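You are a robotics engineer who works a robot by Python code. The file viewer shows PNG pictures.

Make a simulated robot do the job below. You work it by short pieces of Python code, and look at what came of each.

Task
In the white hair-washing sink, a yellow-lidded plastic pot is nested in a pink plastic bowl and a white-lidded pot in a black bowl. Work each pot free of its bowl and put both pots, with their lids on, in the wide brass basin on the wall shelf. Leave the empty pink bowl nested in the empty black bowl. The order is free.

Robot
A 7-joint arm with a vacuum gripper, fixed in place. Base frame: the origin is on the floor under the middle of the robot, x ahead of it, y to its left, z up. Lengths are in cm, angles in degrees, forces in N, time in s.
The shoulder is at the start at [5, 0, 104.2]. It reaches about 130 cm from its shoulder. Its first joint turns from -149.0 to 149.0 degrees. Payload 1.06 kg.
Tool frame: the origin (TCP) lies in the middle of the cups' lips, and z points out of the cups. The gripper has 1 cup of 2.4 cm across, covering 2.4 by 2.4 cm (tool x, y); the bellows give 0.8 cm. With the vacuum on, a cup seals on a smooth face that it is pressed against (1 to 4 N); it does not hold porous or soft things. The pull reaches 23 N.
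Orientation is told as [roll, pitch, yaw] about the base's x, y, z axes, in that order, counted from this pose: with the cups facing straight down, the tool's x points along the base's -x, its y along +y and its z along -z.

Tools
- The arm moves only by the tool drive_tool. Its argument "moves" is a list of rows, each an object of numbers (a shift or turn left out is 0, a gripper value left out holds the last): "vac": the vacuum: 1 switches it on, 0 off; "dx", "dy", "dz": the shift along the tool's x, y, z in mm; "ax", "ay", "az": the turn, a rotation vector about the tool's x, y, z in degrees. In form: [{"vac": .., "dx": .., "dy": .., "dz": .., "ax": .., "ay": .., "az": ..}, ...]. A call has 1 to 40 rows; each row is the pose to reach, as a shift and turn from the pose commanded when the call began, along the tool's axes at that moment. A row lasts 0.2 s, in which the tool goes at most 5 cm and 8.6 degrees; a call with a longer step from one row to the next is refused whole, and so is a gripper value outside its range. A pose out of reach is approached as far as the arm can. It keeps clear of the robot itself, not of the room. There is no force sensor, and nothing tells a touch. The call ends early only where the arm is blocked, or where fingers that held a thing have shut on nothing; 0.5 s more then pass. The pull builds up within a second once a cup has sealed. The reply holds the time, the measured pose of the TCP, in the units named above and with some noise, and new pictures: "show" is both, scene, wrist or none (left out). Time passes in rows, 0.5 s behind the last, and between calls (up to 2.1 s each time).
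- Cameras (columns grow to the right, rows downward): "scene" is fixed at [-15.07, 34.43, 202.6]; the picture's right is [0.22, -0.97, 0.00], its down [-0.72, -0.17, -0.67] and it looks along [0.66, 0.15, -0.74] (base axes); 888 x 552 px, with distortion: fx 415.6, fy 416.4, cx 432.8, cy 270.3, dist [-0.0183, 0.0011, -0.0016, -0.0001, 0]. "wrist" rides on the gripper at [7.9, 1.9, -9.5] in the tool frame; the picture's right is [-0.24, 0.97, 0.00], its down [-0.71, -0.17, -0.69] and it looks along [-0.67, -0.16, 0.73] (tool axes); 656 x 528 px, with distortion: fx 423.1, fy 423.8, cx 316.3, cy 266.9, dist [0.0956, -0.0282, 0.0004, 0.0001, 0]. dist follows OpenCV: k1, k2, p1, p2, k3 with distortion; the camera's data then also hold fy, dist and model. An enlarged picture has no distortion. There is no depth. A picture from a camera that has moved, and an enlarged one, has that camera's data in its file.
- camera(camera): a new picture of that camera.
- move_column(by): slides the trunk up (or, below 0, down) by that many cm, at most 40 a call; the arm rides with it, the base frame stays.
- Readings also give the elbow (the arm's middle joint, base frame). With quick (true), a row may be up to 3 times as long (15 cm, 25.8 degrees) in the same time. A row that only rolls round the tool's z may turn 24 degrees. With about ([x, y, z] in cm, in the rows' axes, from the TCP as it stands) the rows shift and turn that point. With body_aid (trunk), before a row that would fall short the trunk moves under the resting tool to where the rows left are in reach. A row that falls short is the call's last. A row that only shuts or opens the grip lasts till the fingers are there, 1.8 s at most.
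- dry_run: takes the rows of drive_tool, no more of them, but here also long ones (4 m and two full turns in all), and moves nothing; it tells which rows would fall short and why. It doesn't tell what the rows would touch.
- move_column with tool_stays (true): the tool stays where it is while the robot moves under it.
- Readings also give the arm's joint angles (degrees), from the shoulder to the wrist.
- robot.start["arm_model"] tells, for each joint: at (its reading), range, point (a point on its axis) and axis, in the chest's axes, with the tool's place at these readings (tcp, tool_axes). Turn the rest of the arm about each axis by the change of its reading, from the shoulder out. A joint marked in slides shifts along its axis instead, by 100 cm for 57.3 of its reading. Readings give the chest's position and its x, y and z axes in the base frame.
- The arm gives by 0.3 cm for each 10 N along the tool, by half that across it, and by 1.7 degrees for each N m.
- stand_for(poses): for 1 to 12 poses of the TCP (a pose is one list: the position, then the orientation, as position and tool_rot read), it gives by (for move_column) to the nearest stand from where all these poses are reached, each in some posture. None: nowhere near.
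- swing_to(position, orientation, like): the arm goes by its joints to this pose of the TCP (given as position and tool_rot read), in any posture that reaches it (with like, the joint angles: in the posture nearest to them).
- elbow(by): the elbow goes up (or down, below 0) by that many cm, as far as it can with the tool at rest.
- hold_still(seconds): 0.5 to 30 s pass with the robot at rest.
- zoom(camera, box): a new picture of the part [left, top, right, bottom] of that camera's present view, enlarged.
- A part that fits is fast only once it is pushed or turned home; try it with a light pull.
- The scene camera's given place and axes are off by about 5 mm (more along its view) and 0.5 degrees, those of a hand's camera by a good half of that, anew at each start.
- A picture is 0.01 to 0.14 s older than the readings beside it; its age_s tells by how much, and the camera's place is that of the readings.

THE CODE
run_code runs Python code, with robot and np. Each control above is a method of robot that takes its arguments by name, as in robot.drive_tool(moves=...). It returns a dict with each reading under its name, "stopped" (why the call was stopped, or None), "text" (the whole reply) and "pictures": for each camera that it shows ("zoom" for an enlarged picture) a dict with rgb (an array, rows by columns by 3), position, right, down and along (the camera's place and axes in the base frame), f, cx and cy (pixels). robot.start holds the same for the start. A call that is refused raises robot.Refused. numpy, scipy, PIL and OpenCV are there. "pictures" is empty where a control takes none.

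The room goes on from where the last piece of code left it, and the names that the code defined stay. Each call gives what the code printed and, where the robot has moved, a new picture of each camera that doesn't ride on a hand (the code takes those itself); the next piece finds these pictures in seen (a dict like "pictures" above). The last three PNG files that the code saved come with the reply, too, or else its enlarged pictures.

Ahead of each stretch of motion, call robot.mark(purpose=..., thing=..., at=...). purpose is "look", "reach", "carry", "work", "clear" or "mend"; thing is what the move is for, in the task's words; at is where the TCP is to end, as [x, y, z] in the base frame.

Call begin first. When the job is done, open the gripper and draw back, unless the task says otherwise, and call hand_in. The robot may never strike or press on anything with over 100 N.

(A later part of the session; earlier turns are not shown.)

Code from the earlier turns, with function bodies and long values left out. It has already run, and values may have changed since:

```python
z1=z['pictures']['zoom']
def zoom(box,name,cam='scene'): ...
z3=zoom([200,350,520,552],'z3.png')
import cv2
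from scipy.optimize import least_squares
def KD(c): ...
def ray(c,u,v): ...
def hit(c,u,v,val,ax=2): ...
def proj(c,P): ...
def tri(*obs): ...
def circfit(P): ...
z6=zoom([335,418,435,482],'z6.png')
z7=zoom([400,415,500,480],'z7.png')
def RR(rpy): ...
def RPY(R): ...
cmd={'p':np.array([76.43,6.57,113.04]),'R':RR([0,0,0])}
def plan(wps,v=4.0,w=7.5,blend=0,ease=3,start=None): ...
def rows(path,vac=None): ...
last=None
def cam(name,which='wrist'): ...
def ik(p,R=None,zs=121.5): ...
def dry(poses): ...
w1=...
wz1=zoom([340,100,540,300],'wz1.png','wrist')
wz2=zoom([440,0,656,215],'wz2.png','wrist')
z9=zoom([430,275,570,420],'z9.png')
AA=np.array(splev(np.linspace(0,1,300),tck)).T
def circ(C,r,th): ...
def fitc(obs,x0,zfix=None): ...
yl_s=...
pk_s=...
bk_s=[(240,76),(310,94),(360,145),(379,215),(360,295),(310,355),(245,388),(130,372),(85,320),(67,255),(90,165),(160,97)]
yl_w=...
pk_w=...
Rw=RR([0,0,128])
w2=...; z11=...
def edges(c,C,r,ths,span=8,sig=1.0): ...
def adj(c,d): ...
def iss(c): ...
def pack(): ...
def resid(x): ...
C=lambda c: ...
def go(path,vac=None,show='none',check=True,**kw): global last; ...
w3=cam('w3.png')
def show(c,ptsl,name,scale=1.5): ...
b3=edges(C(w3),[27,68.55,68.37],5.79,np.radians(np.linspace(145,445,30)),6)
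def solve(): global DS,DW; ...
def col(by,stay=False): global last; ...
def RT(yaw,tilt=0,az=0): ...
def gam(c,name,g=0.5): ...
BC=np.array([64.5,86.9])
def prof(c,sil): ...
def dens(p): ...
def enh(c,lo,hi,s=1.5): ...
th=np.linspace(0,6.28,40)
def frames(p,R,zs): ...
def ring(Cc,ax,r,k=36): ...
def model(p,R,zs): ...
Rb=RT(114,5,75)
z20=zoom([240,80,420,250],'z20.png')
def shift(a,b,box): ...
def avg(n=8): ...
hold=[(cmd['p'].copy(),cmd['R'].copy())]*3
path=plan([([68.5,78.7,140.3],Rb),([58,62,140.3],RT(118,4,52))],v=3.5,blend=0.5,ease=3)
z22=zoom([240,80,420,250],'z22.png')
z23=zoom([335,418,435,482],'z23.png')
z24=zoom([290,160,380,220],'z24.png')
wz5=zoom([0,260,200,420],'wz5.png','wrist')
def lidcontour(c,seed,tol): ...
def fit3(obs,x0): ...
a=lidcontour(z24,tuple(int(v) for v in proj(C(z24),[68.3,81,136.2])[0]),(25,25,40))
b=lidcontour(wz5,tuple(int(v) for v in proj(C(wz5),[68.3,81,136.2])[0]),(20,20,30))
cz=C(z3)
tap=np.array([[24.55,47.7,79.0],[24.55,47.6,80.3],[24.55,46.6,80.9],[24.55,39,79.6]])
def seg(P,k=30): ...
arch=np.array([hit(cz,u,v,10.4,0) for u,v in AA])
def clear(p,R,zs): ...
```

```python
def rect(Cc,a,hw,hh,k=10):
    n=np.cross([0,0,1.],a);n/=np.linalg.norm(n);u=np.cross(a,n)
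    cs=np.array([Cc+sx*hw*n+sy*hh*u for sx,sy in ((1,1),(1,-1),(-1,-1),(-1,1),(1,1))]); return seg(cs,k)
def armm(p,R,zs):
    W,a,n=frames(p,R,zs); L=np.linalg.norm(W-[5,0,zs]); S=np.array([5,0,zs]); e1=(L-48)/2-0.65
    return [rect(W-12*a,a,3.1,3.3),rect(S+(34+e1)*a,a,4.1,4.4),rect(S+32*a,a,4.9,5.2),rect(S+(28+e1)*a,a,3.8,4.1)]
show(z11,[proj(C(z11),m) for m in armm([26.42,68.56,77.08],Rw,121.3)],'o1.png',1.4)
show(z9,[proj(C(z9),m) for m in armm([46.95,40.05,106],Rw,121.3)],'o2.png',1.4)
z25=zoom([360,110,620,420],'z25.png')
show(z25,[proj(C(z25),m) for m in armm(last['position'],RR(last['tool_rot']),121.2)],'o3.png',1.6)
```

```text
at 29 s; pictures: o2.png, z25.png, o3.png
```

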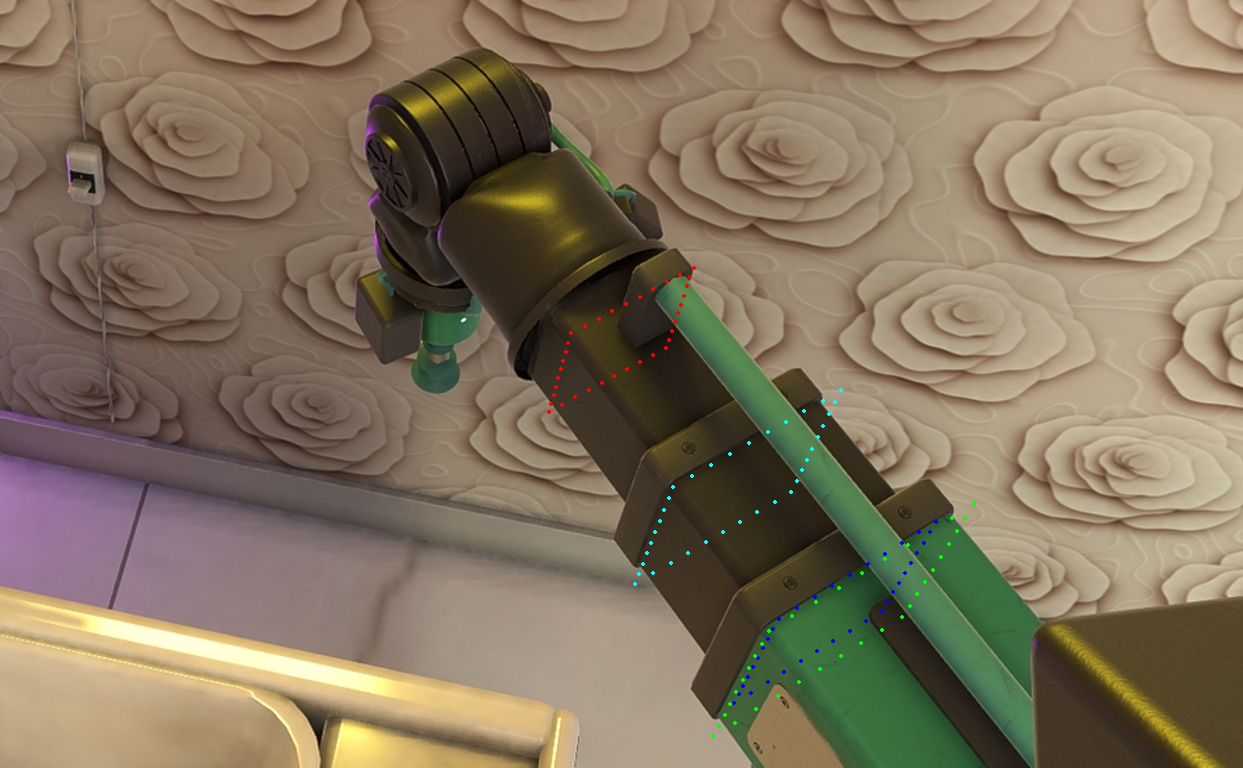

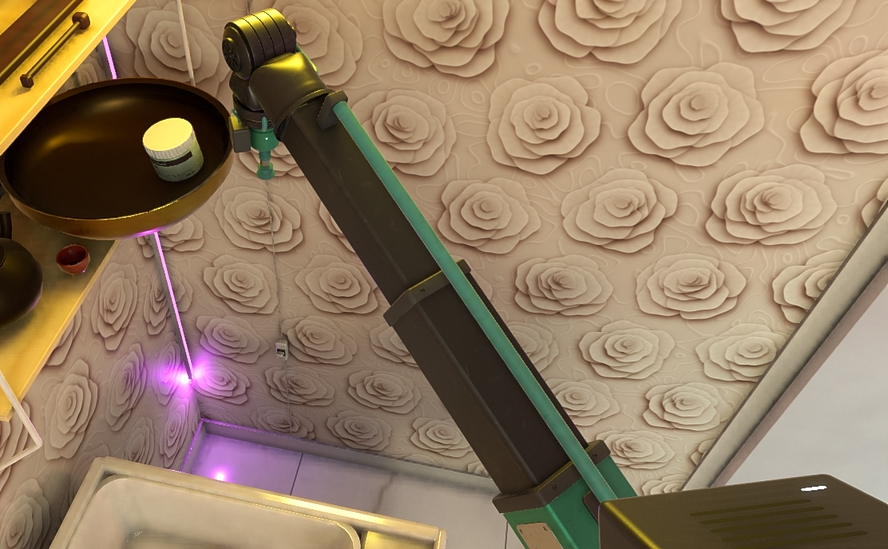

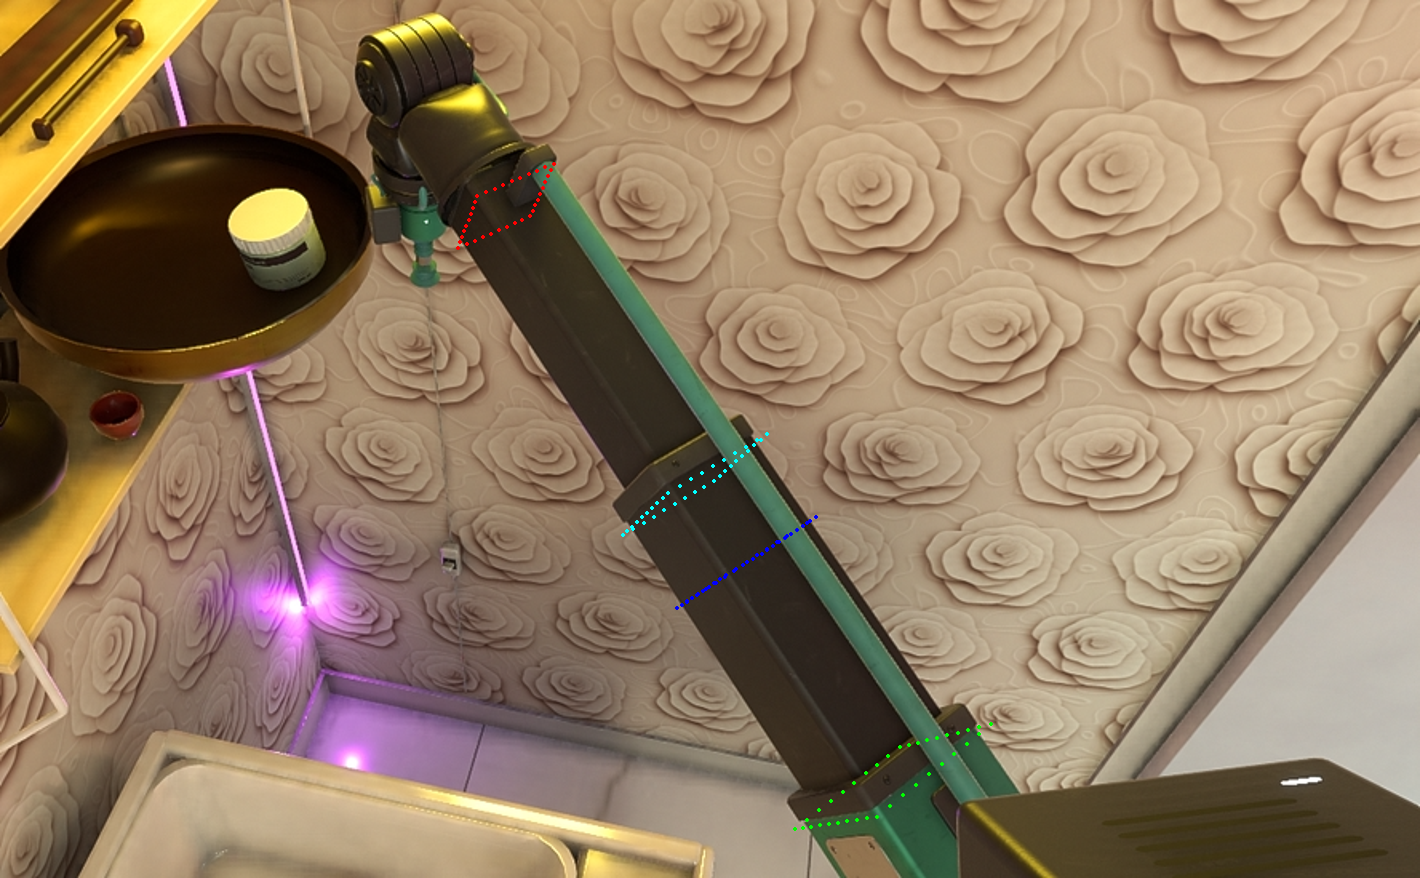

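```python
from scipy.spatial.distance import cdist
def clear(p,R,zs):
    W,a,n=frames(p,R,zs); p=np.array(p,float); S=np.array([5,0,zs]); L=np.linalg.norm(W-S); e1=(L-48)/2-0.65
    def sec(s): return (4.65,5) if s<34.5 else ((3.95,4.25) if s<36.8+e1 else (3.1,3.3))
    parts={'fore':np.concatenate([ring(W-s*a,a,3.85) for s in np.arange(4,10,.7)]+[ring(W-s*a,a,4.4) for s in (9.6,10.4)]),
     'tube':np.concatenate([rect(S+s*a,a,*sec(s)) for s in np.arange(25,L-10,1.)]),
     'drum':np.concatenate([ring(W+s*n,n,3.2) for s in np.linspace(-3.6,3.6,7)]),
     'hand':np.concatenate([ring(W+s*R[:,2],R[:,2],3.9) for s in np.arange(3,11,1.)]),
     'cam':np.concatenate([ring(p+R@[7.9,1.9,-9.5+s],R[:,2],2.3) for s in np.arange(-3,2,1.)])}
    obs={'spout':(seg(tap),0.95),'lever':(seg(np.array([[24.55,37.2,81.],[24.55,31.,82.]])),1.4),'arch':(arch,1.1)}
    return {o:min((round(float(cdist(P,Q).min()-r),1),k) for k,P in parts.items()) for o,(Q,r) in obs.items()}
for p,yaw,zs in (([27.1,53.6,69.6],175,110),([22.5,56.7,70],175,110),([22.5,56.7,78],175,110),([22.5,56.7,81],175,121),([27.1,53.6,63.3],175,104.5),([22,57,63.3],175,104.5),([22.5,56.7,63.3],175,104.5),([23,56.7,63.3],175,104.5),([31,56.5,63.3],150,105.5),([27.1,68.6,64],175,104.5),([27.1,68.6,71],175,104.5)):
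    print(p,ik(p,RT(yaw),zs)['el'],clear(p,RT(yaw),zs))
```

```text
[27.1, 53.6, 69.6] -20.0 {'spout': (1.6, 'hand'), 'lever': (7.9, 'fore'), 'arch': (5.8, 'tube')}
[22.5, 56.7, 70] -19.2 {'spout': (4.4, 'hand'), 'lever': (10.0, 'tube'), 'arch': (2.2, 'tube')}
[22.5, 56.7, 78] -12.1 {'spout': (7.9, 'cam'), 'lever': (14.9, 'tube'), 'arch': (3.4, 'tube')}
[22.5, 56.7, 81] -19.2 {'spout': (10.2, 'cam'), 'lever': (16.3, 'cam'), 'arch': (4.0, 'fore')}
[27.1, 53.6, 63.3] -20.7 {'spout': (-0.5, 'fore'), 'lever': (2.6, 'tube'), 'arch': (5.2, 'tube')}
[22, 57, 63.3] -20.2 {'spout': (2.3, 'fore'), 'lever': (5.0, 'tube'), 'arch': (1.3, 'tube')}
[22.5, 56.7, 63.3] -20.3 {'spout': (2.0, 'fore'), 'lever': (4.7, 'tube'), 'arch': (1.6, 'tube')}
[23, 56.7, 63.3] -20.2 {'spout': (1.8, 'fore'), 'lever': (4.5, 'tube'), 'arch': (2.0, 'tube')}
[31, 56.5, 63.3] -20.2 {'spout': (0.6, 'fore'), 'lever': (3.3, 'tube'), 'arch': (6.8, 'tube')}
[27.1, 68.6, 64] -16.4 {'spout': (4.3, 'tube'), 'lever': (6.0, 'tube'), 'arch': (2.1, 'tube')}
[27.1, 68.6, 71] -11.1 {'spout': (9.2, 'tube'), 'lever': (9.9, 'tube'), 'arch': (2.4, 'tube')}
at 29 s; pictures: none, as the robot has not moved
```

```python
Ry=RT(165)
robot.mark(purpose='reach',thing='yellow-lidded pot',at=[27.1,53.65,69.6])
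if col(-11):
    cmd['p'][2]=last['position'][2]
    path=plan([([29,56,88],Ry),([27.15,53.7,77],Ry),([27.1,53.65,73],Ry)],v=4.6,blend=1.2)
    print(len(path),[min(v[0] for v in clear(q,Rq,110).values()) for q,Rq in path])
    go(path,vac=0); w10=cam('w10.png'); z26=zoom([340,380,490,490],'z26.png')
```

```text
time: 30.7
position: [58.2, 62.08, 129.38]
tool_rot: [-3.7, -1.6, 117.8]
joint angles: [-49.3, 115.5, 11.5, 12.0, 0.2, -111.4, -68.3]
elbow: [51.08, 53.9, 144.5]
trunk travel left (down, up): [-59.9, 11.1]
chest position: [-0.02, -0.02, 110.41]
chest axes: [[1.0, 0.0, 0.0], [0.0, 1.0, -0.0001], [0.0, 0.0001, 1.0]]
cmd [ 58.   62.  129.3]
17 [28.7, 28.1, 27.0, 25.7, 24.3, 22.9, 21.3, 19.7, 17.7, 15.4, 13.1, 10.9, 9.0, 7.5, 6.1, 3.5, 2.4]
time: 34.5
position: [27.14, 53.52, 72.83]
tool_rot: [0.0, 0.0, 164.9]
joint angles: [-67.5, 72.5, 3.5, 3.9, 0.0, -72.5, -97.6]
elbow: [23.34, 44.83, 95.17]
joints allow a turn about the tool's z of: [270.0, -70.0]
trunk travel left (down, up): [-59.9, 11.1]
chest position: [-0.03, -0.02, 110.41]
chest axes: [[1.0, 0.0, 0.0001], [0.0, 1.0, -0.0001], [-0.0001, 0.0001, 1.0]]
cmd [27.1  53.65 73.  ] [  0.   0. 165.]
at 34 s; pictures: scene, w10.png, z26.png
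```

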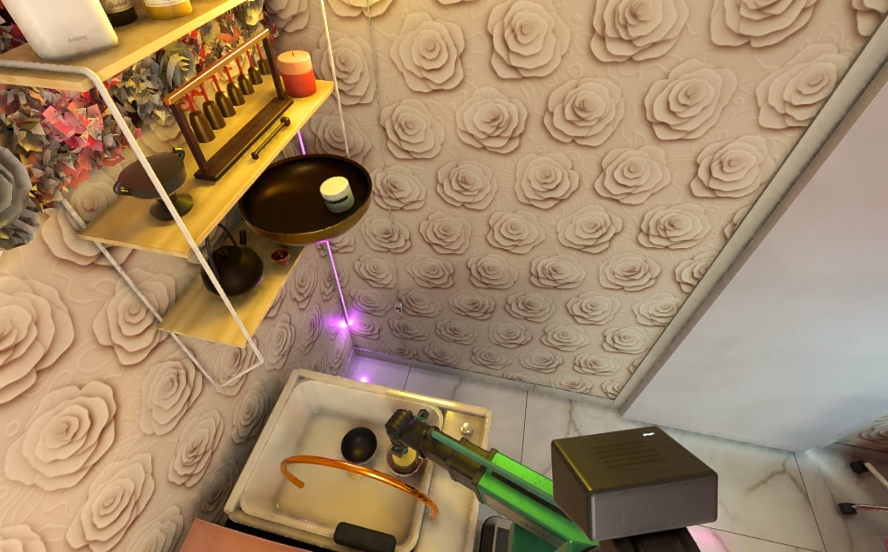

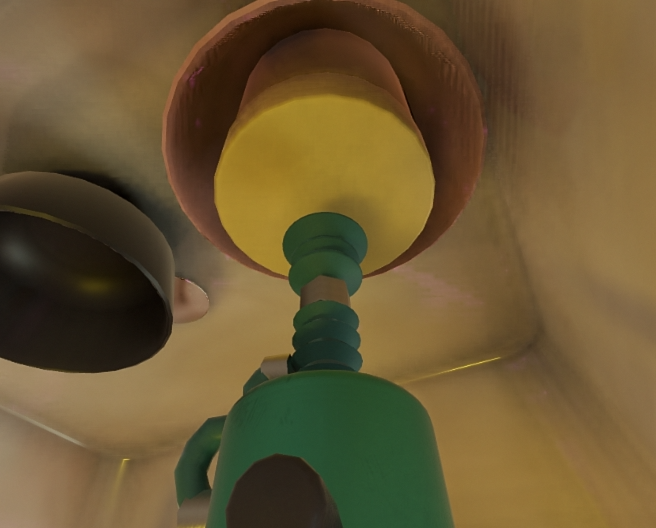

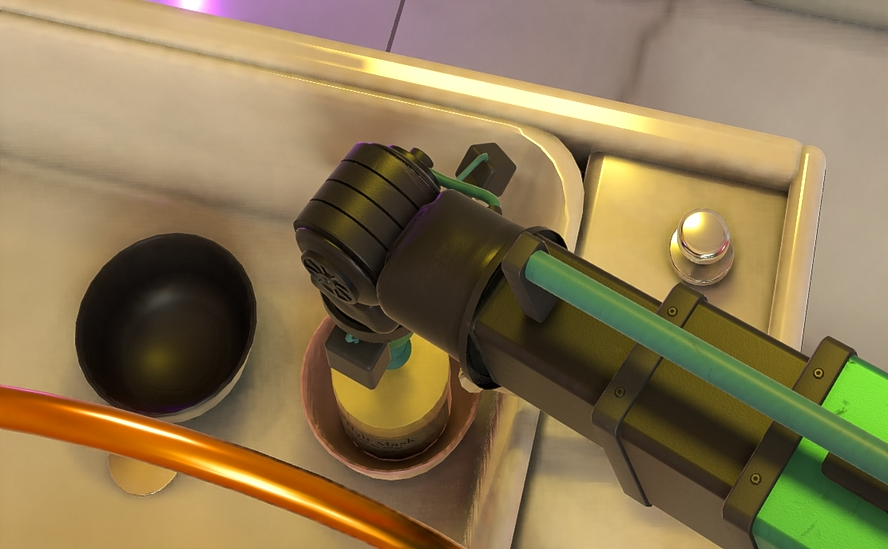

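```python
print(avg())
w10=cam('w10.png')
yl10=[(330,94),(375,104),(412,131),(433,175),(430,215),(410,247),(385,267),(262,266),(235,243),(218,208),(216,175),(238,127),(280,102)]
pk10=edges(C(w10),[27.1,53.6,68.2],5.8,np.radians(np.linspace(185,480,30)),8)
bk10=[(10,206),(60,217),(110,246),(150,280),(170,310),(170,338),(150,358),(115,371),(60,372),(15,363)]
print('yl',fitc([(C(w10),yl10),(C(z6),yl_s),(C(wz1),yl_w)],[27,53.6,70,3.7]))
print('pk',fitc([(C(w10),pk10),(C(z6),pk_s),(C(wz1),pk_w)],[27,53.6,68,5.8]))
print('bk',fitc([(C(w10),bk10),(C(z6),bk_s),(C(w3),b3)],[27,68.6,68,5.8]))
for z in (69.6,70,70.4): print(z,fitc([(C(w10),yl10)],[27,53.6,z,3.7],z))
show(w10,[pk10,yl10,bk10],'o1.png')
```

```text
(array([27.23, 53.34, 72.78]), array([ 0.13, -0.31, -0.22]), array([0., 0.]))
yl (array([27.02, 53.56, 70.28,  3.7 ]), 0.084)
pk (array([27.03, 53.57, 68.26,  5.77]), 0.121)
bk (array([27.09, 68.58, 68.46,  5.74]), 0.129)
69.6 (array([26.53, 53.76, 69.24,  3.91]), 0.034)
70 (array([26.78, 53.64, 69.99,  3.78]), 0.033)
70.4 (array([27.03, 53.51, 70.4 ,  3.66]), 0.032)
at 34 s; pictures: w10.png, o1.png
```

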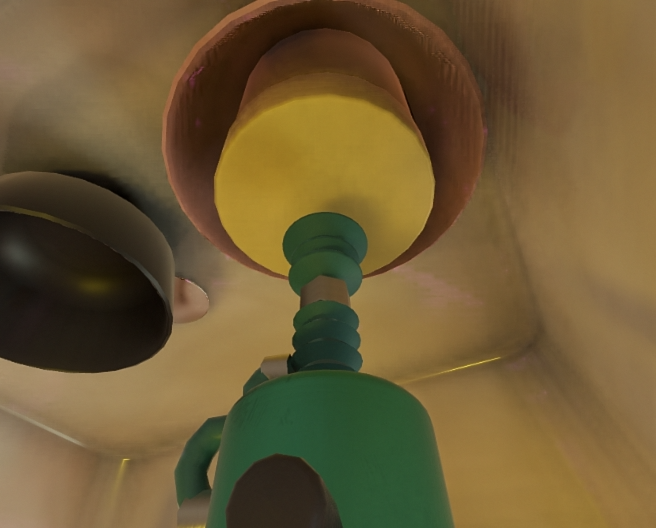

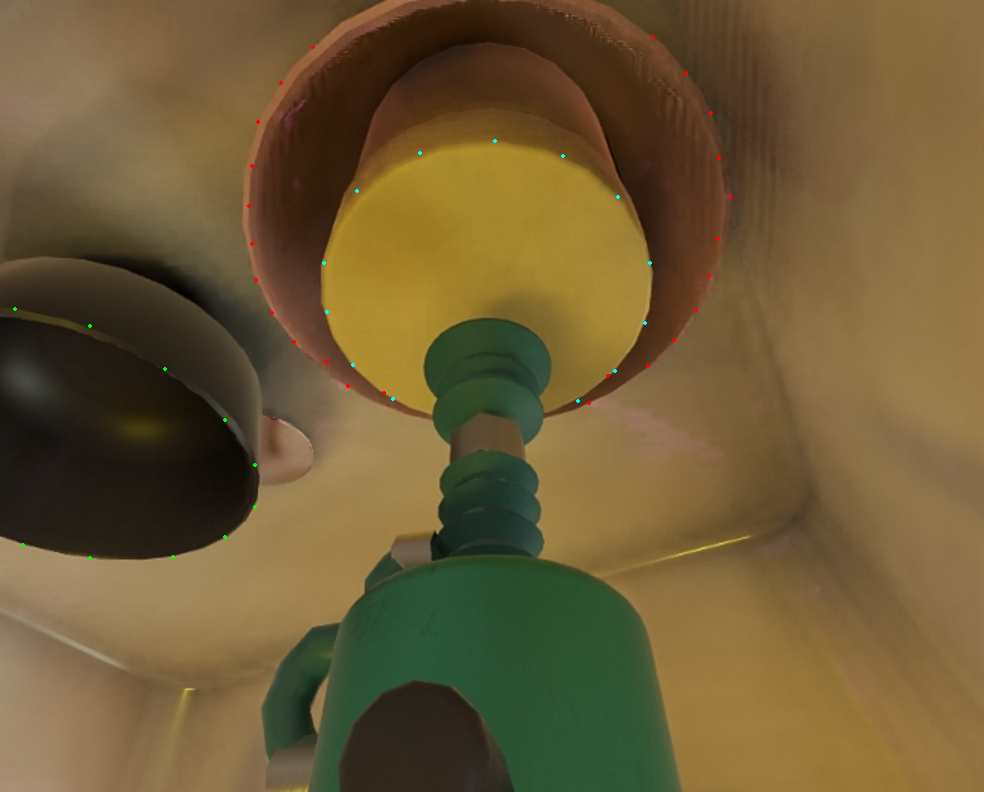

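```python
cmd['p']=np.array([27.17,53.47,72.82])
robot.mark(purpose='reach',thing='yellow-lidded pot',at=[27.03,53.56,69.85])
path=plan([([27.03,53.57,69.85],Ry)],v=1.6,ease=2)
go(path+[path[-1]]*2,vac=1); w11=cam('w11.png'); print(avg())
```

```text
time: 35.6
position: [27.0, 53.67, 70.33]
tool_rot: [-0.1, 0.1, 164.9]
joint angles: [-67.7, 70.2, 3.7, 4.1, -0.1, -70.2, -97.3]
elbow: [23.62, 44.77, 92.97]
joints allow a turn about the tool's z of: [270.0, -70.0]
trunk travel left (down, up): [-59.9, 11.1]
chest position: [-0.05, -0.07, 110.43]
chest axes: [[1.0, -0.0002, 0.0003], [0.0002, 1.0, 0.0004], [-0.0003, -0.0004, 1.0]]
cmd [27.03 53.57 69.85] [  0.   0. 165.]
(array([27.15, 53.49, 70.17]), array([ 0.12, -0.08,  0.32]), array([0., 0.]))
at 36 s; pictures: scene, w11.png
```

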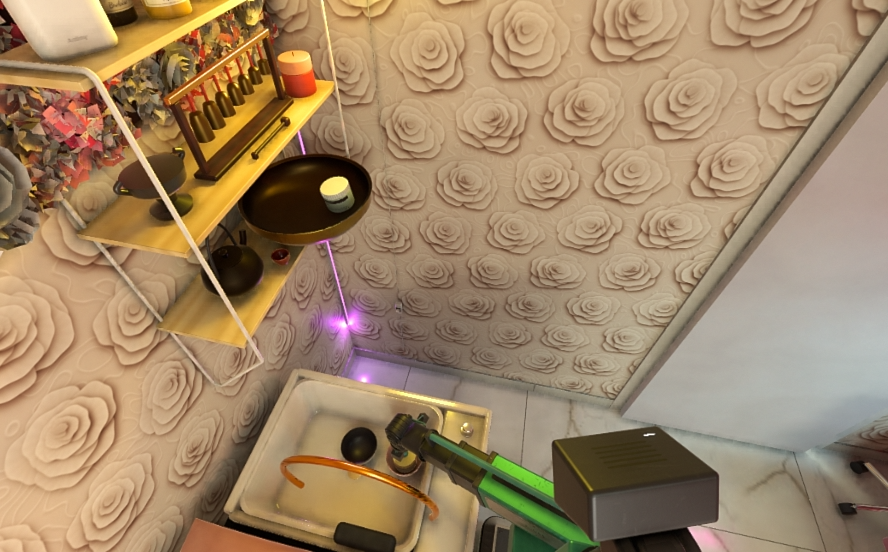

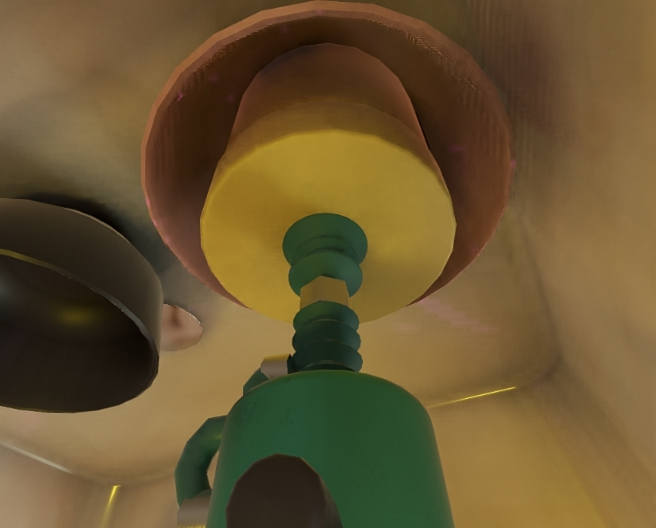

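```python
robot.mark(purpose='work',thing='yellow-lidded pot and pink bowl',at=[22.4,57.05,70.95])
path=plan([([27.03,53.57,70.95],Ry),([22.4,57.05,70.95],Ry)],v=1.0,ease=2,blend=0.2)
go(path,vac=1); w12=cam('w12.png'); z27=zoom([340,380,490,490],'z27.png')
pk12=edges(C(w12),[22.8,56.8,68.26],5.77,np.radians(np.linspace(215,450,30)),14)
print(fitc([(C(w12),pk12)],[22.8,56.8,68.26,5.77],68.26)); show(w12,[pk12],'w12.png',1.2)
```

```text
time: 37.6
position: [22.65, 57.05, 71.16]
tool_rot: [0.0, 0.0, 164.9]
joint angles: [-73.0, 71.4, 4.1, 4.5, 0.0, -71.5, -92.1]
elbow: [19.81, 48.13, 93.62]
joints allow a turn about the tool's z of: [260.0, -80.0]
trunk travel left (down, up): [-59.9, 11.1]
chest position: [-0.02, -0.01, 110.41]
chest axes: [[1.0, 0.0, 0.0], [0.0, 1.0, -0.0002], [0.0, 0.0002, 1.0]]
cmd [22.4  57.05 70.95] [  0.   0. 165.]
(array([22.99, 56.62, 68.26,  5.68]), 0.11)
at 38 s; pictures: scene, z27.png, w12.png
```

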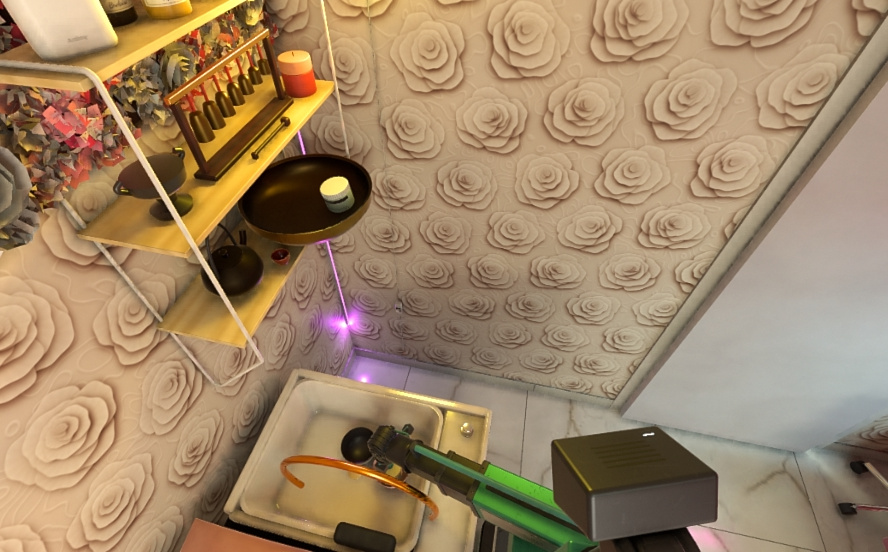

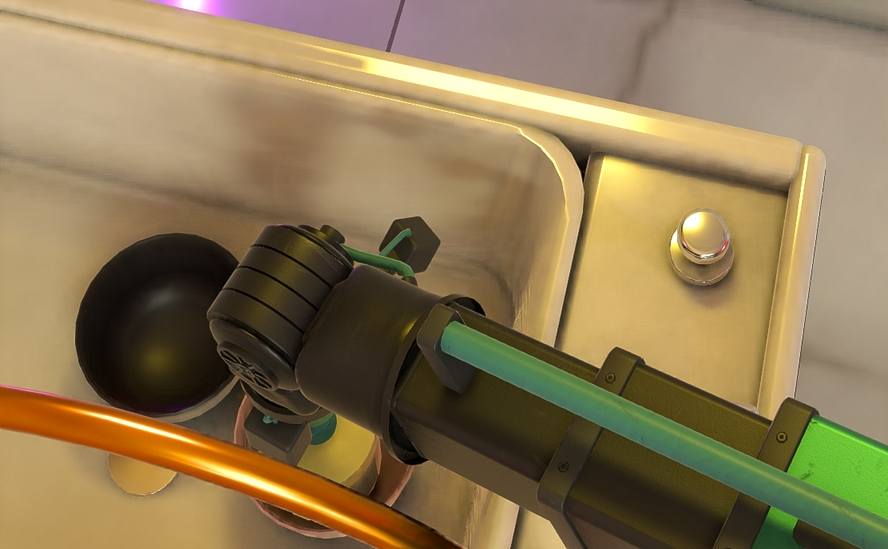

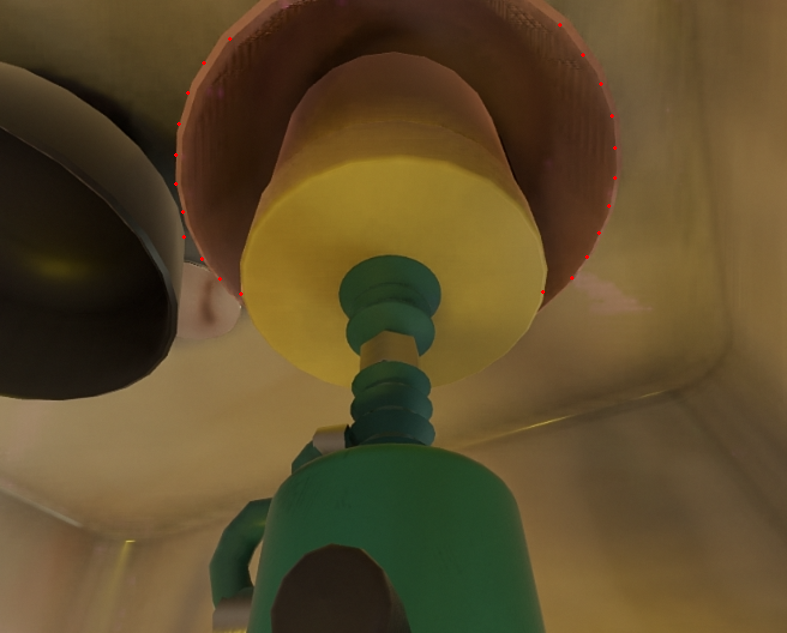

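```python
print([min(v[0] for v in clear(cmd['p']+[0,0,d],Ry,110.4+d).values()) for d in range(0,12)])
robot.mark(purpose='work',thing='yellow-lidded pot',at=[22.4,57.05,82])
col(11); w13=cam('w13.png'); z28=zoom([340,380,490,490],'z28.png'); print(avg())
```

```text
[2.2, 2.5, 2.8, 3.1, 3.3, 3.4, 3.6, 3.8, 3.8, 3.8, 3.9, 4.1]
time: 39.4
position: [22.48, 56.98, 82.0]
tool_rot: [0.0, 0.0, 164.9]
joint angles: [-73.0, 71.2, 4.1, 4.5, 0.0, -71.2, -92.1]
elbow: [19.55, 48.29, 104.35]
trunk travel left (down, up): [-70.9, 0.1]
chest position: [-0.02, 0.1, 121.68]
chest axes: [[1.0, 0.0, 0.0001], [0.0, 1.0, -0.0003], [-0.0001, 0.0003, 1.0]]
cmd [22.4  57.05 81.95]
(array([22.6 , 57.  , 81.85]), array([ 0.2 , -0.05, -0.1 ]), array([0., 0.]))
at 39 s; pictures: scene, w13.png, z28.png
```

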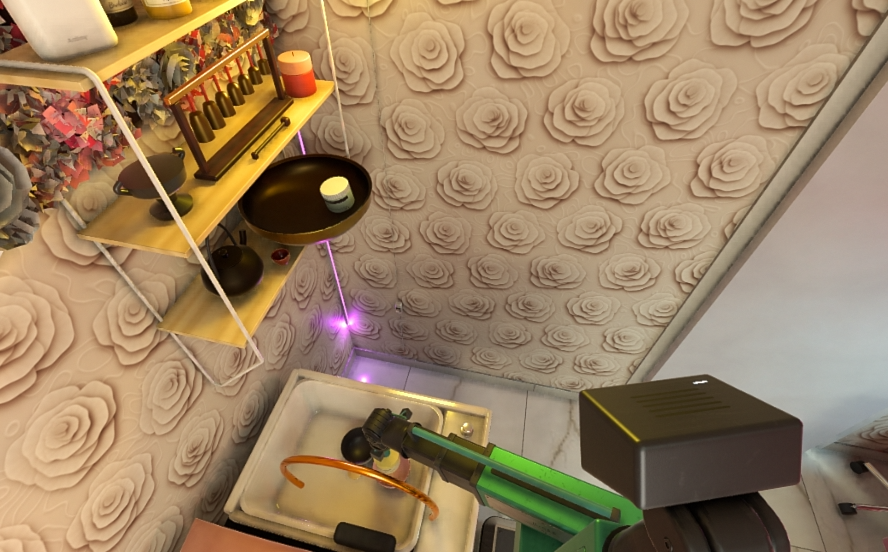

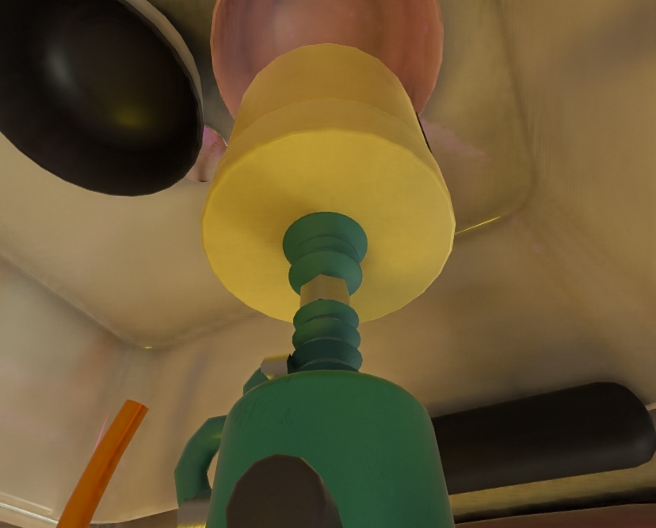

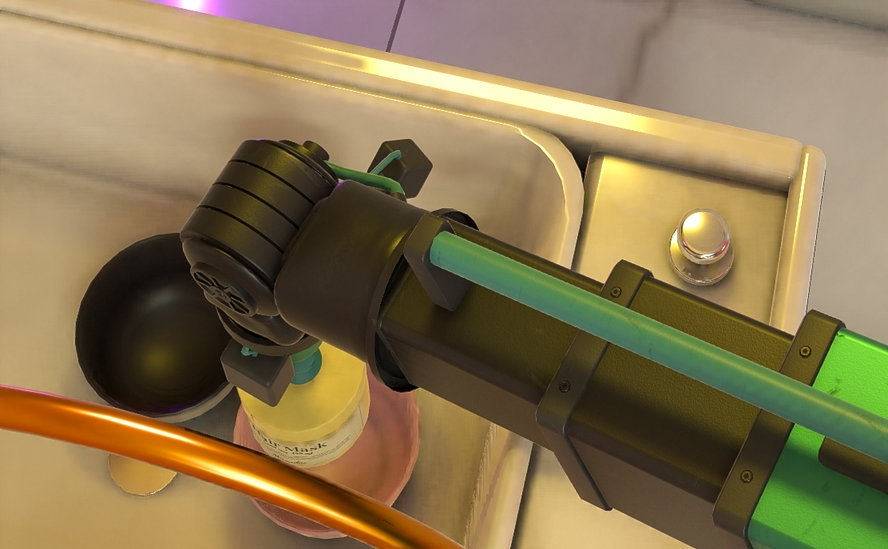

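```python
Rb2=RT(165,5,90)
robot.mark(purpose='carry',thing='yellow-lidded pot',at=[59.8,79.35,137.1])
path=plan([([24,57.5,90],Ry),([51.5,63,145.8],RT(165,7,53)),([58.8,77.5,145.8],RT(165,5.5,72)),([59.8,79.3,141.5],Rb2),([59.8,79.35,138.2],Rb2)],v=4.2,blend=0.8)
for q,Rq in path: print(q,'wrist',q-19.3*Rq[:,2],'d',np.hypot(*((q+7*Rq[:,2])[:2]-BC)).round(1),ik(q,Rq,121.6)['j6'])
go(path,vac=1); w14=cam('w14.png'); z29=zoom([240,80,420,250],'z29.png'); print(avg())
p=np.array(last['position']);R=RR(last['tool_rot']); z30=zoom([280,160,380,240],'z30.png')
show(z30,[proj(C(z30),ring(p+h*R[:,2],R[:,2],r)) for h,r in ((0,3.7),(6.4,3.6))],'z30.png',1.2)
```

```text
[22.67 57.13 83.3 ] wrist [ 22.67  57.13 102.6 ] d 51.3 72.4
[23.2  57.28 85.99] wrist [ 23.2   57.28 105.29] d 50.8 74.8
[24.23 57.53 89.96] wrist [ 24.21  57.51 109.26] d 49.8 78.4
[25.84 57.87 93.72] wrist [ 25.74  57.74 113.02] d 48.3 81.6
[27.65 58.23 97.41] wrist [ 27.47  57.98 116.71] d 46.6 84.6
[ 29.47  58.59 101.1 ] wrist [ 29.19  58.22 120.4 ] d 44.9 87.6
[ 31.29  58.96 104.79] wrist [ 30.91  58.46 124.08] d 43.2 90.4
[ 33.11  59.32 108.48] wrist [ 32.64  58.7  127.77] d 41.5 93.2
[ 34.93  59.69 112.17] wrist [ 34.36  58.94 131.45] d 39.9 95.8
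[ 36.75  60.05 115.86] wrist [ 36.09  59.18 135.13] d 38.2 98.2
[ 38.56  60.41 119.55] wrist [ 37.81  59.42 138.81] d 36.6 100.6
[ 40.38  60.78 123.24] wrist [ 39.54  59.66 142.49] d 35.0 102.7
[ 42.2   61.14 126.93] wrist [ 41.26  59.9  146.17] d 33.5 104.7
[ 44.02  61.5  130.62] wrist [ 42.99  60.13 149.84] d 32.0 106.6
[ 45.84  61.87 134.31] wrist [ 44.71  60.37 153.52] d 30.5 108.3
[ 47.65  62.23 138.  ] wrist [ 46.44  60.61 157.19] d 29.1 109.8
[ 49.47  62.59 141.69] wrist [ 48.16  60.85 160.86] d 27.8 111.3
[ 51.3   63.5  144.77] wrist [ 49.94  61.66 163.94] d 26.0 112.2
[ 53.14  66.27 145.8 ] wrist [ 51.92  64.41 164.97] d 22.8 112.0
[ 55.    69.95 145.8 ] wrist [ 53.99  68.13 164.99] d 18.7 111.2
[ 56.86  73.64 145.8 ] wrist [ 56.06  71.85 165.  ] d 14.6 110.5
[ 58.52  76.91 145.07] wrist [ 57.99  75.16 164.29] d 11.0 109.7
[ 59.51  78.79 142.2 ] wrist [ 59.35  77.09 161.42] d 9.0 108.4
[ 59.8   79.33 139.58] wrist [ 59.8   77.65 158.8 ] d 8.4 107.3
[ 59.8   79.35 138.2 ] wrist [ 59.8   77.67 157.43] d 8.4 106.5
time: 45.0
position: [59.8, 79.31, 138.27]
tool_rot: [-4.8, -1.2, 164.9]
joint angles: [-54.8, 110.7, 15.2, 15.5, 2.9, -106.6, -109.1]
elbow: [54.41, 70.0, 153.9]
joints allow a turn about the tool's z of: [280.0, -60.0]
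trunk travel left (down, up): [-70.9, 0.1]
chest position: [-0.01, 0.08, 121.68]
chest axes: [[1.0, 0.0, 0.0], [0.0, 1.0, -0.0002], [0.0, 0.0002, 1.0]]
cmd [ 59.8   79.35 138.2 ] [ -4.83  -1.29 165.05]
(array([ 59.95,  79.27, 138.12]), array([ 0.15, -0.08, -0.08]), array([0., 0.]))
at 45 s; pictures: scene, w14.png, z29.png, z30.png
```

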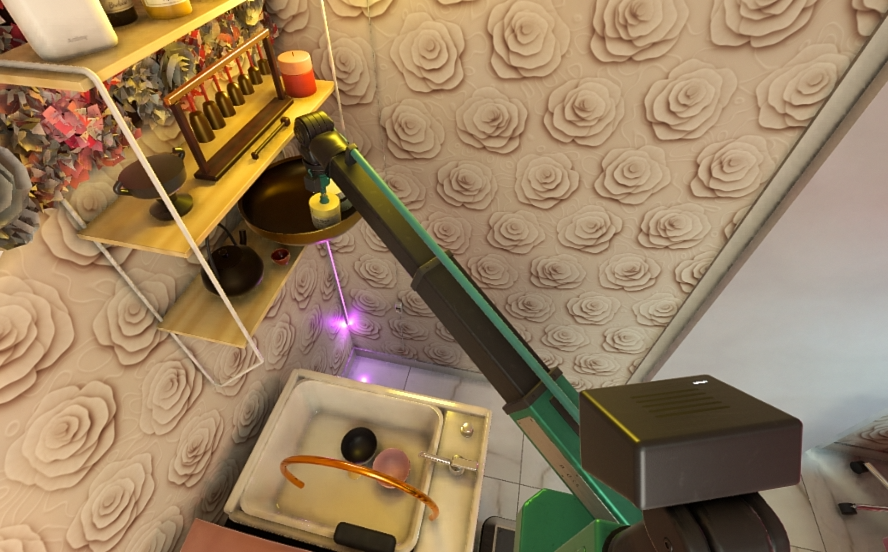

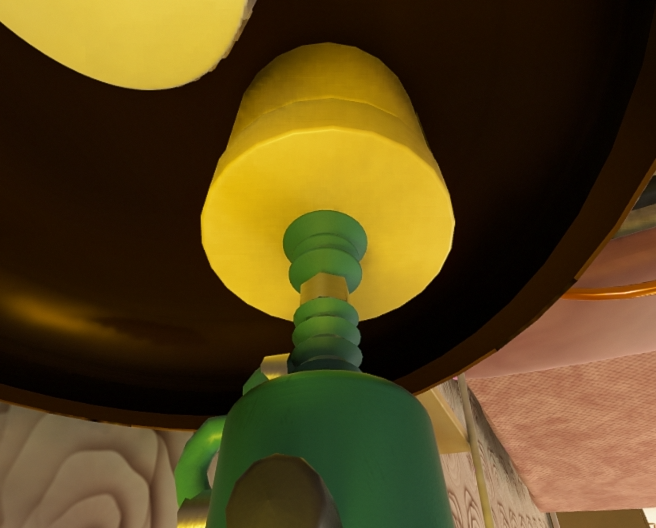

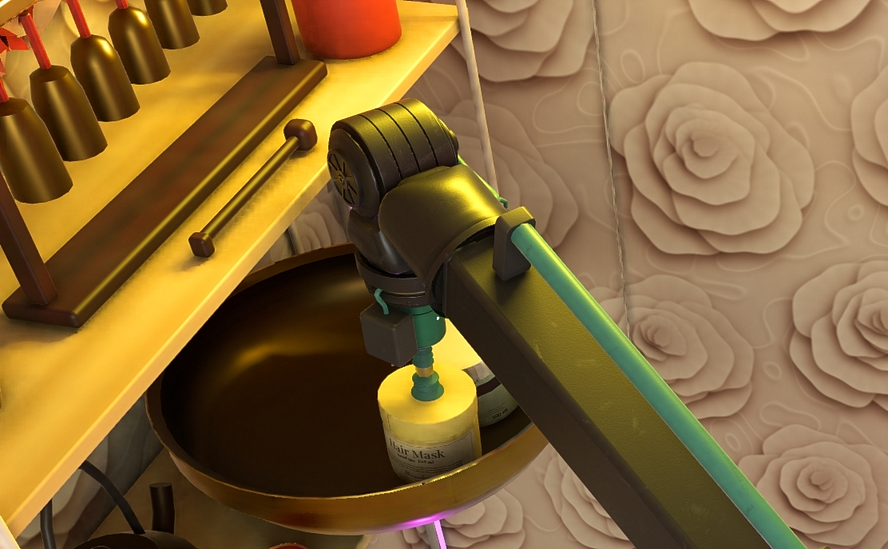

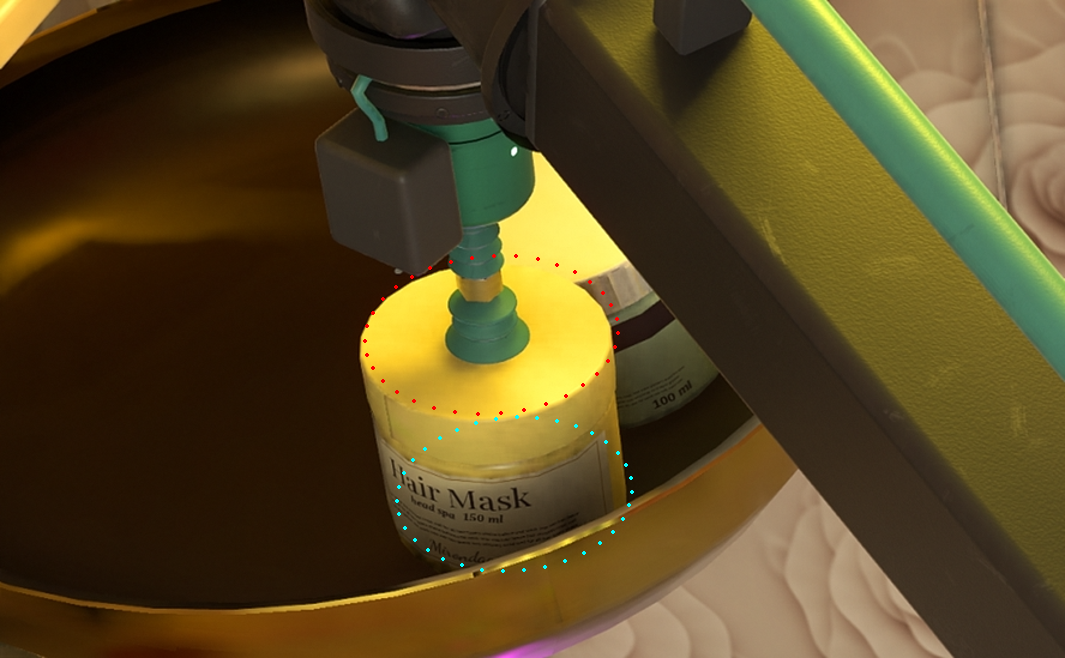

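```python
path=plan([([59.8,79.4,137.2],Rb2)],v=0.6,ease=1)
go(path,vac=1); w15=cam('w15.png'); z31=zoom([240,80,420,250],'z31.png'); print(avg())
print('pot bottom',shift(w14,w15,(270,30,380,80)),'basin',shift(z20,z31,(140,380,330,535)))
print('lid in scene',shift(z29,z31,(380,390,478,462)),'expected',proj(C(z31),[59.8,79.4,135.])-proj(C(z31),[59.8,79.35,136.]))
```

```text
time: 45.7
position: [59.8, 79.39, 137.4]
tool_rot: [-4.8, -1.2, 164.9]
joint angles: [-54.8, 110.2, 15.2, 15.4, 2.9, -106.1, -109.2]
elbow: [54.64, 70.31, 153.06]
joints allow a turn about the tool's z of: [280.0, -60.0]
trunk travel left (down, up): [-70.9, 0.1]
chest position: [-0.02, 0.05, 121.69]
chest axes: [[1.0, 0.0, 0.0001], [0.0, 1.0, 0.0001], [-0.0001, -0.0001, 1.0]]
cmd [ 59.8  79.4 137.2] [ -4.83  -1.29 165.05]
(array([ 59.9 ,  79.32, 137.43]), array([ 0.1 , -0.08,  0.23]), array([0., 0.]))
pot bottom [0.79 0.19 1.  ] basin [ 0.92 -1.02  0.95]
lid in scene [2.33 7.02 0.98] expected [[1.84 9.92]]
at 46 s; pictures: scene, w15.png, z31.png
```

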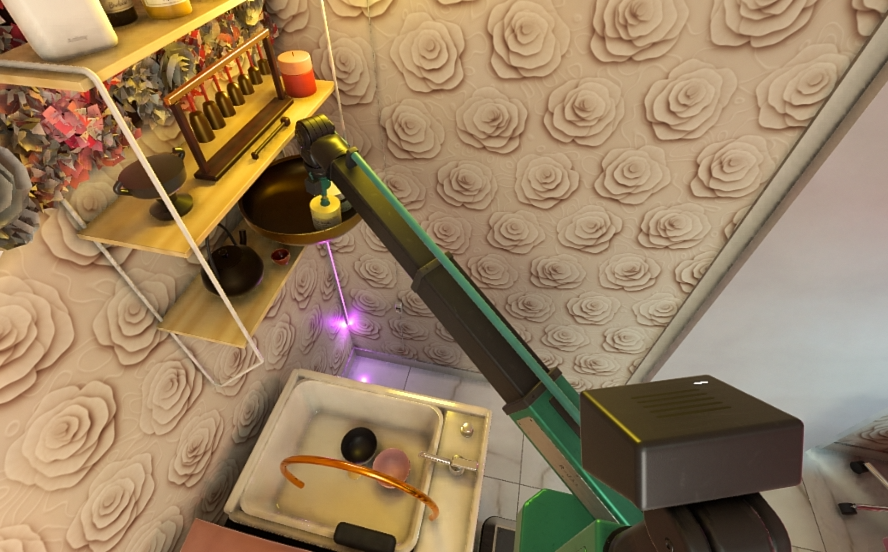

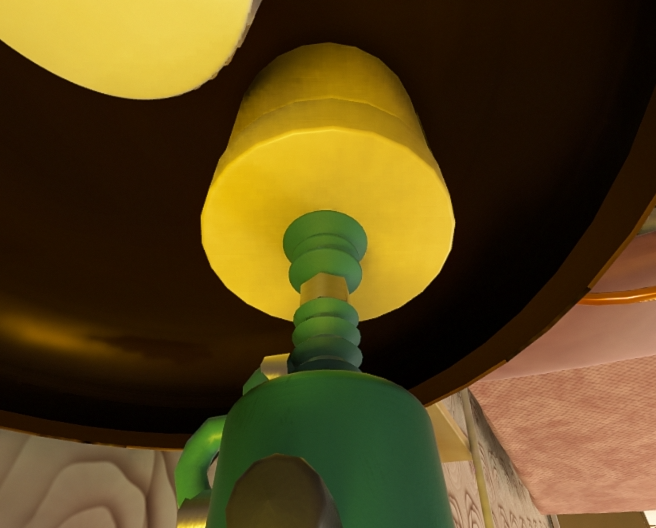

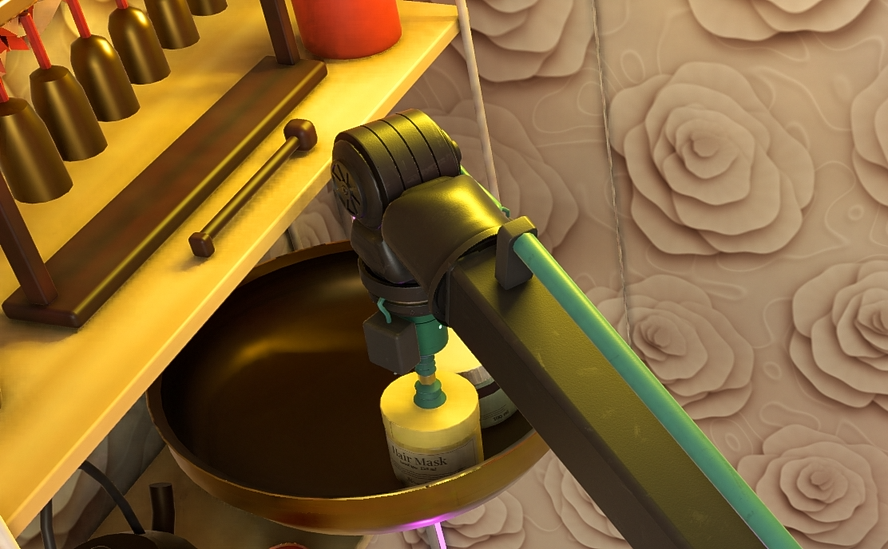

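```python
robot.mark(purpose='clear',thing='yellow-lidded pot',at=[51,62,140])
hold=[(cmd['p']+[0,0,0.2],cmd['R'].copy())]*3
path=plan([([59.7,79.0,140.6],Rb2),([51,62,140.4],RT(165,5,54))],v=3.5,blend=0.5,ease=3,start={'p':hold[-1][0],'R':Rb2})
go(hold+path,vac=0); w16=cam('w16.png'); z32=zoom([240,80,420,250],'z32.png'); z33=zoom([330,422,440,495],'z33.png')
print('basin',shift(z20,z32,(140,380,330,535)))
```

```text
time: 48.4
position: [50.93, 62.07, 140.46]
tool_rot: [-5.0, 1.9, 164.8]
joint angles: [-53.4, 116.8, 10.3, 10.6, 0.1, -111.5, -111.5]
elbow: [44.53, 53.29, 154.84]
joints allow a turn about the tool's z of: [70.0, -60.0]
trunk travel left (down, up): [-70.9, 0.1]
chest position: [-0.04, 0.07, 121.68]
chest axes: [[1.0, 0.0, 0.0002], [0.0, 1.0, -0.0001], [-0.0002, 0.0001, 1.0]]
cmd [ 51.   62.  140.4] [ -4.67   1.79 164.93]
basin [-0.01 -0.03  1.  ]
at 48 s; pictures: scene, w16.png, z32.png, z33.png
```

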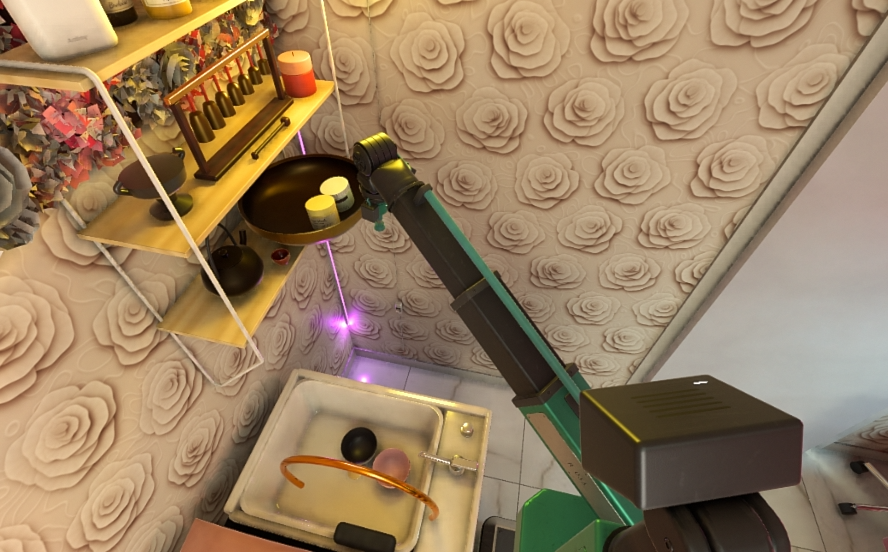

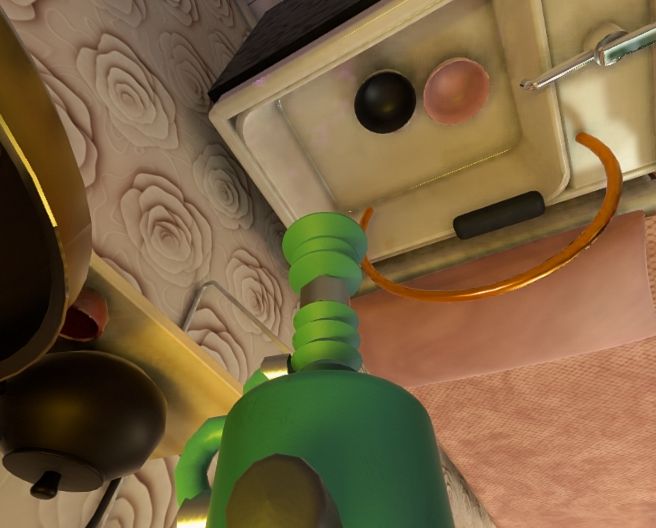

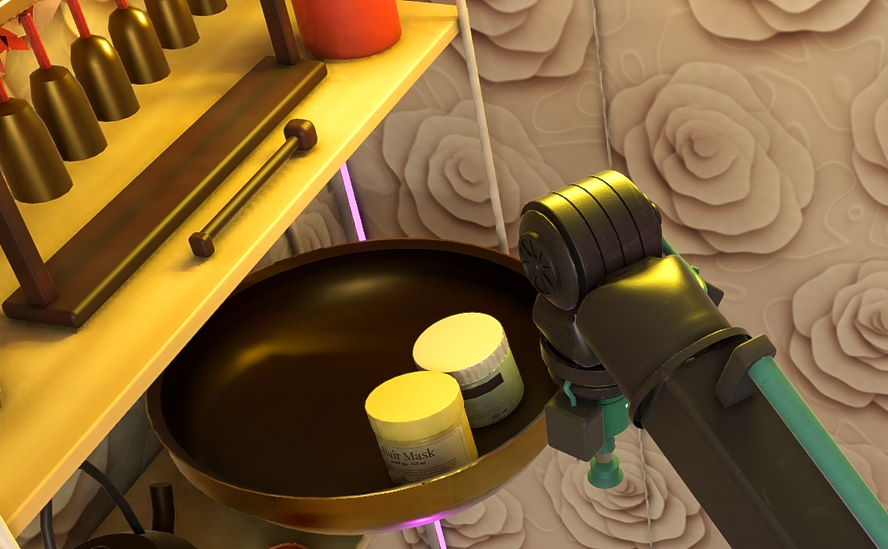

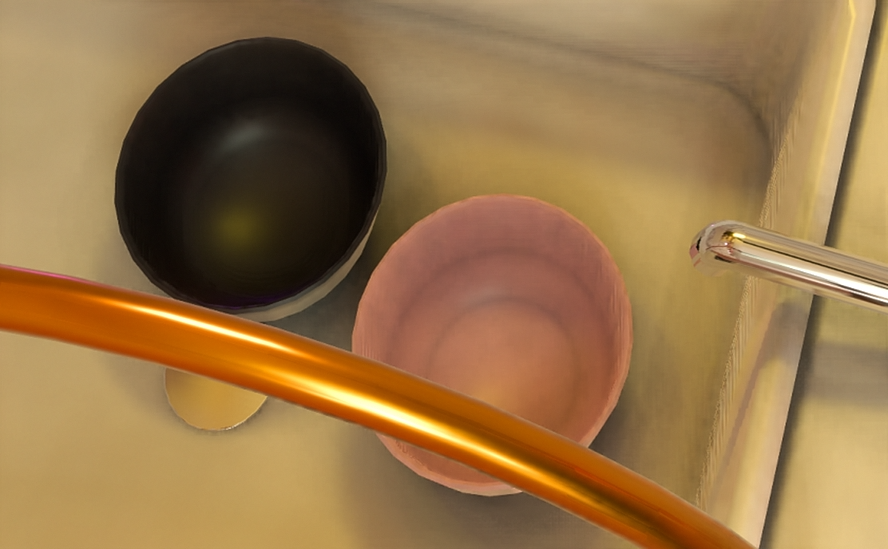

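```python
wz6=zoom([340,30,560,170],'wz6.png','wrist'); wz7=zoom([400,45,510,135],'wz7.png','wrist')
pk33=edges(C(z33),[23,56.6,68.26],5.8,np.radians(np.linspace(-120,85,24)),10)
pk16=edges(C(wz7),[23,56.6,68.26],5.8,np.radians(np.linspace(80,280,24)),20)
print('rim',fitc([(C(z33),pk33)],[23,56.6,68.26,5.8],68.26),fitc([(C(z33),pk33),(C(wz7),pk16)],[23,56.6,68.26,5.8]))
bk33=edges(C(z33),[27.05,68.6,68.3],5.8,np.radians(np.linspace(-75,140,24)),8); print('bk',fitc([(C(z33),bk33)],[27,68.6,68.3,5.8],68.3))
fl=[(430,360),(443,325),(475,303),(510,298),(545,310),(572,340),(580,375),(572,405)]
for z in (62.8,63.2,63.6): print(z,fitc([(C(z33),fl)],[23,56.6,z,3],z))
show(w16,[proj(C(w16),arch[::10]),proj(C(w16),seg(tap,4))],'o1.png',1.6)
show(wz7,[pk16,proj(C(wz7),circ([23,56.6,63.3],3.1,th))],'wz7.png',1.2)
```

```text
rim (array([22.92, 56.67, 68.17,  5.79]), 0.015) (array([22.91, 56.53, 68.61,  5.72]), 0.059)
bk (array([27.07, 68.66, 68.3 ,  5.77]), 0.012)
62.8 (array([23.  , 56.7 , 63.14,  3.27]), 0.067)
63.2 (array([22.89, 56.63, 63.18,  3.26]), 0.067)
63.6 (array([22.79, 56.57, 63.6 ,  3.25]), 0.067)
at 48 s; pictures: wz6.png, o1.png, wz7.png
```

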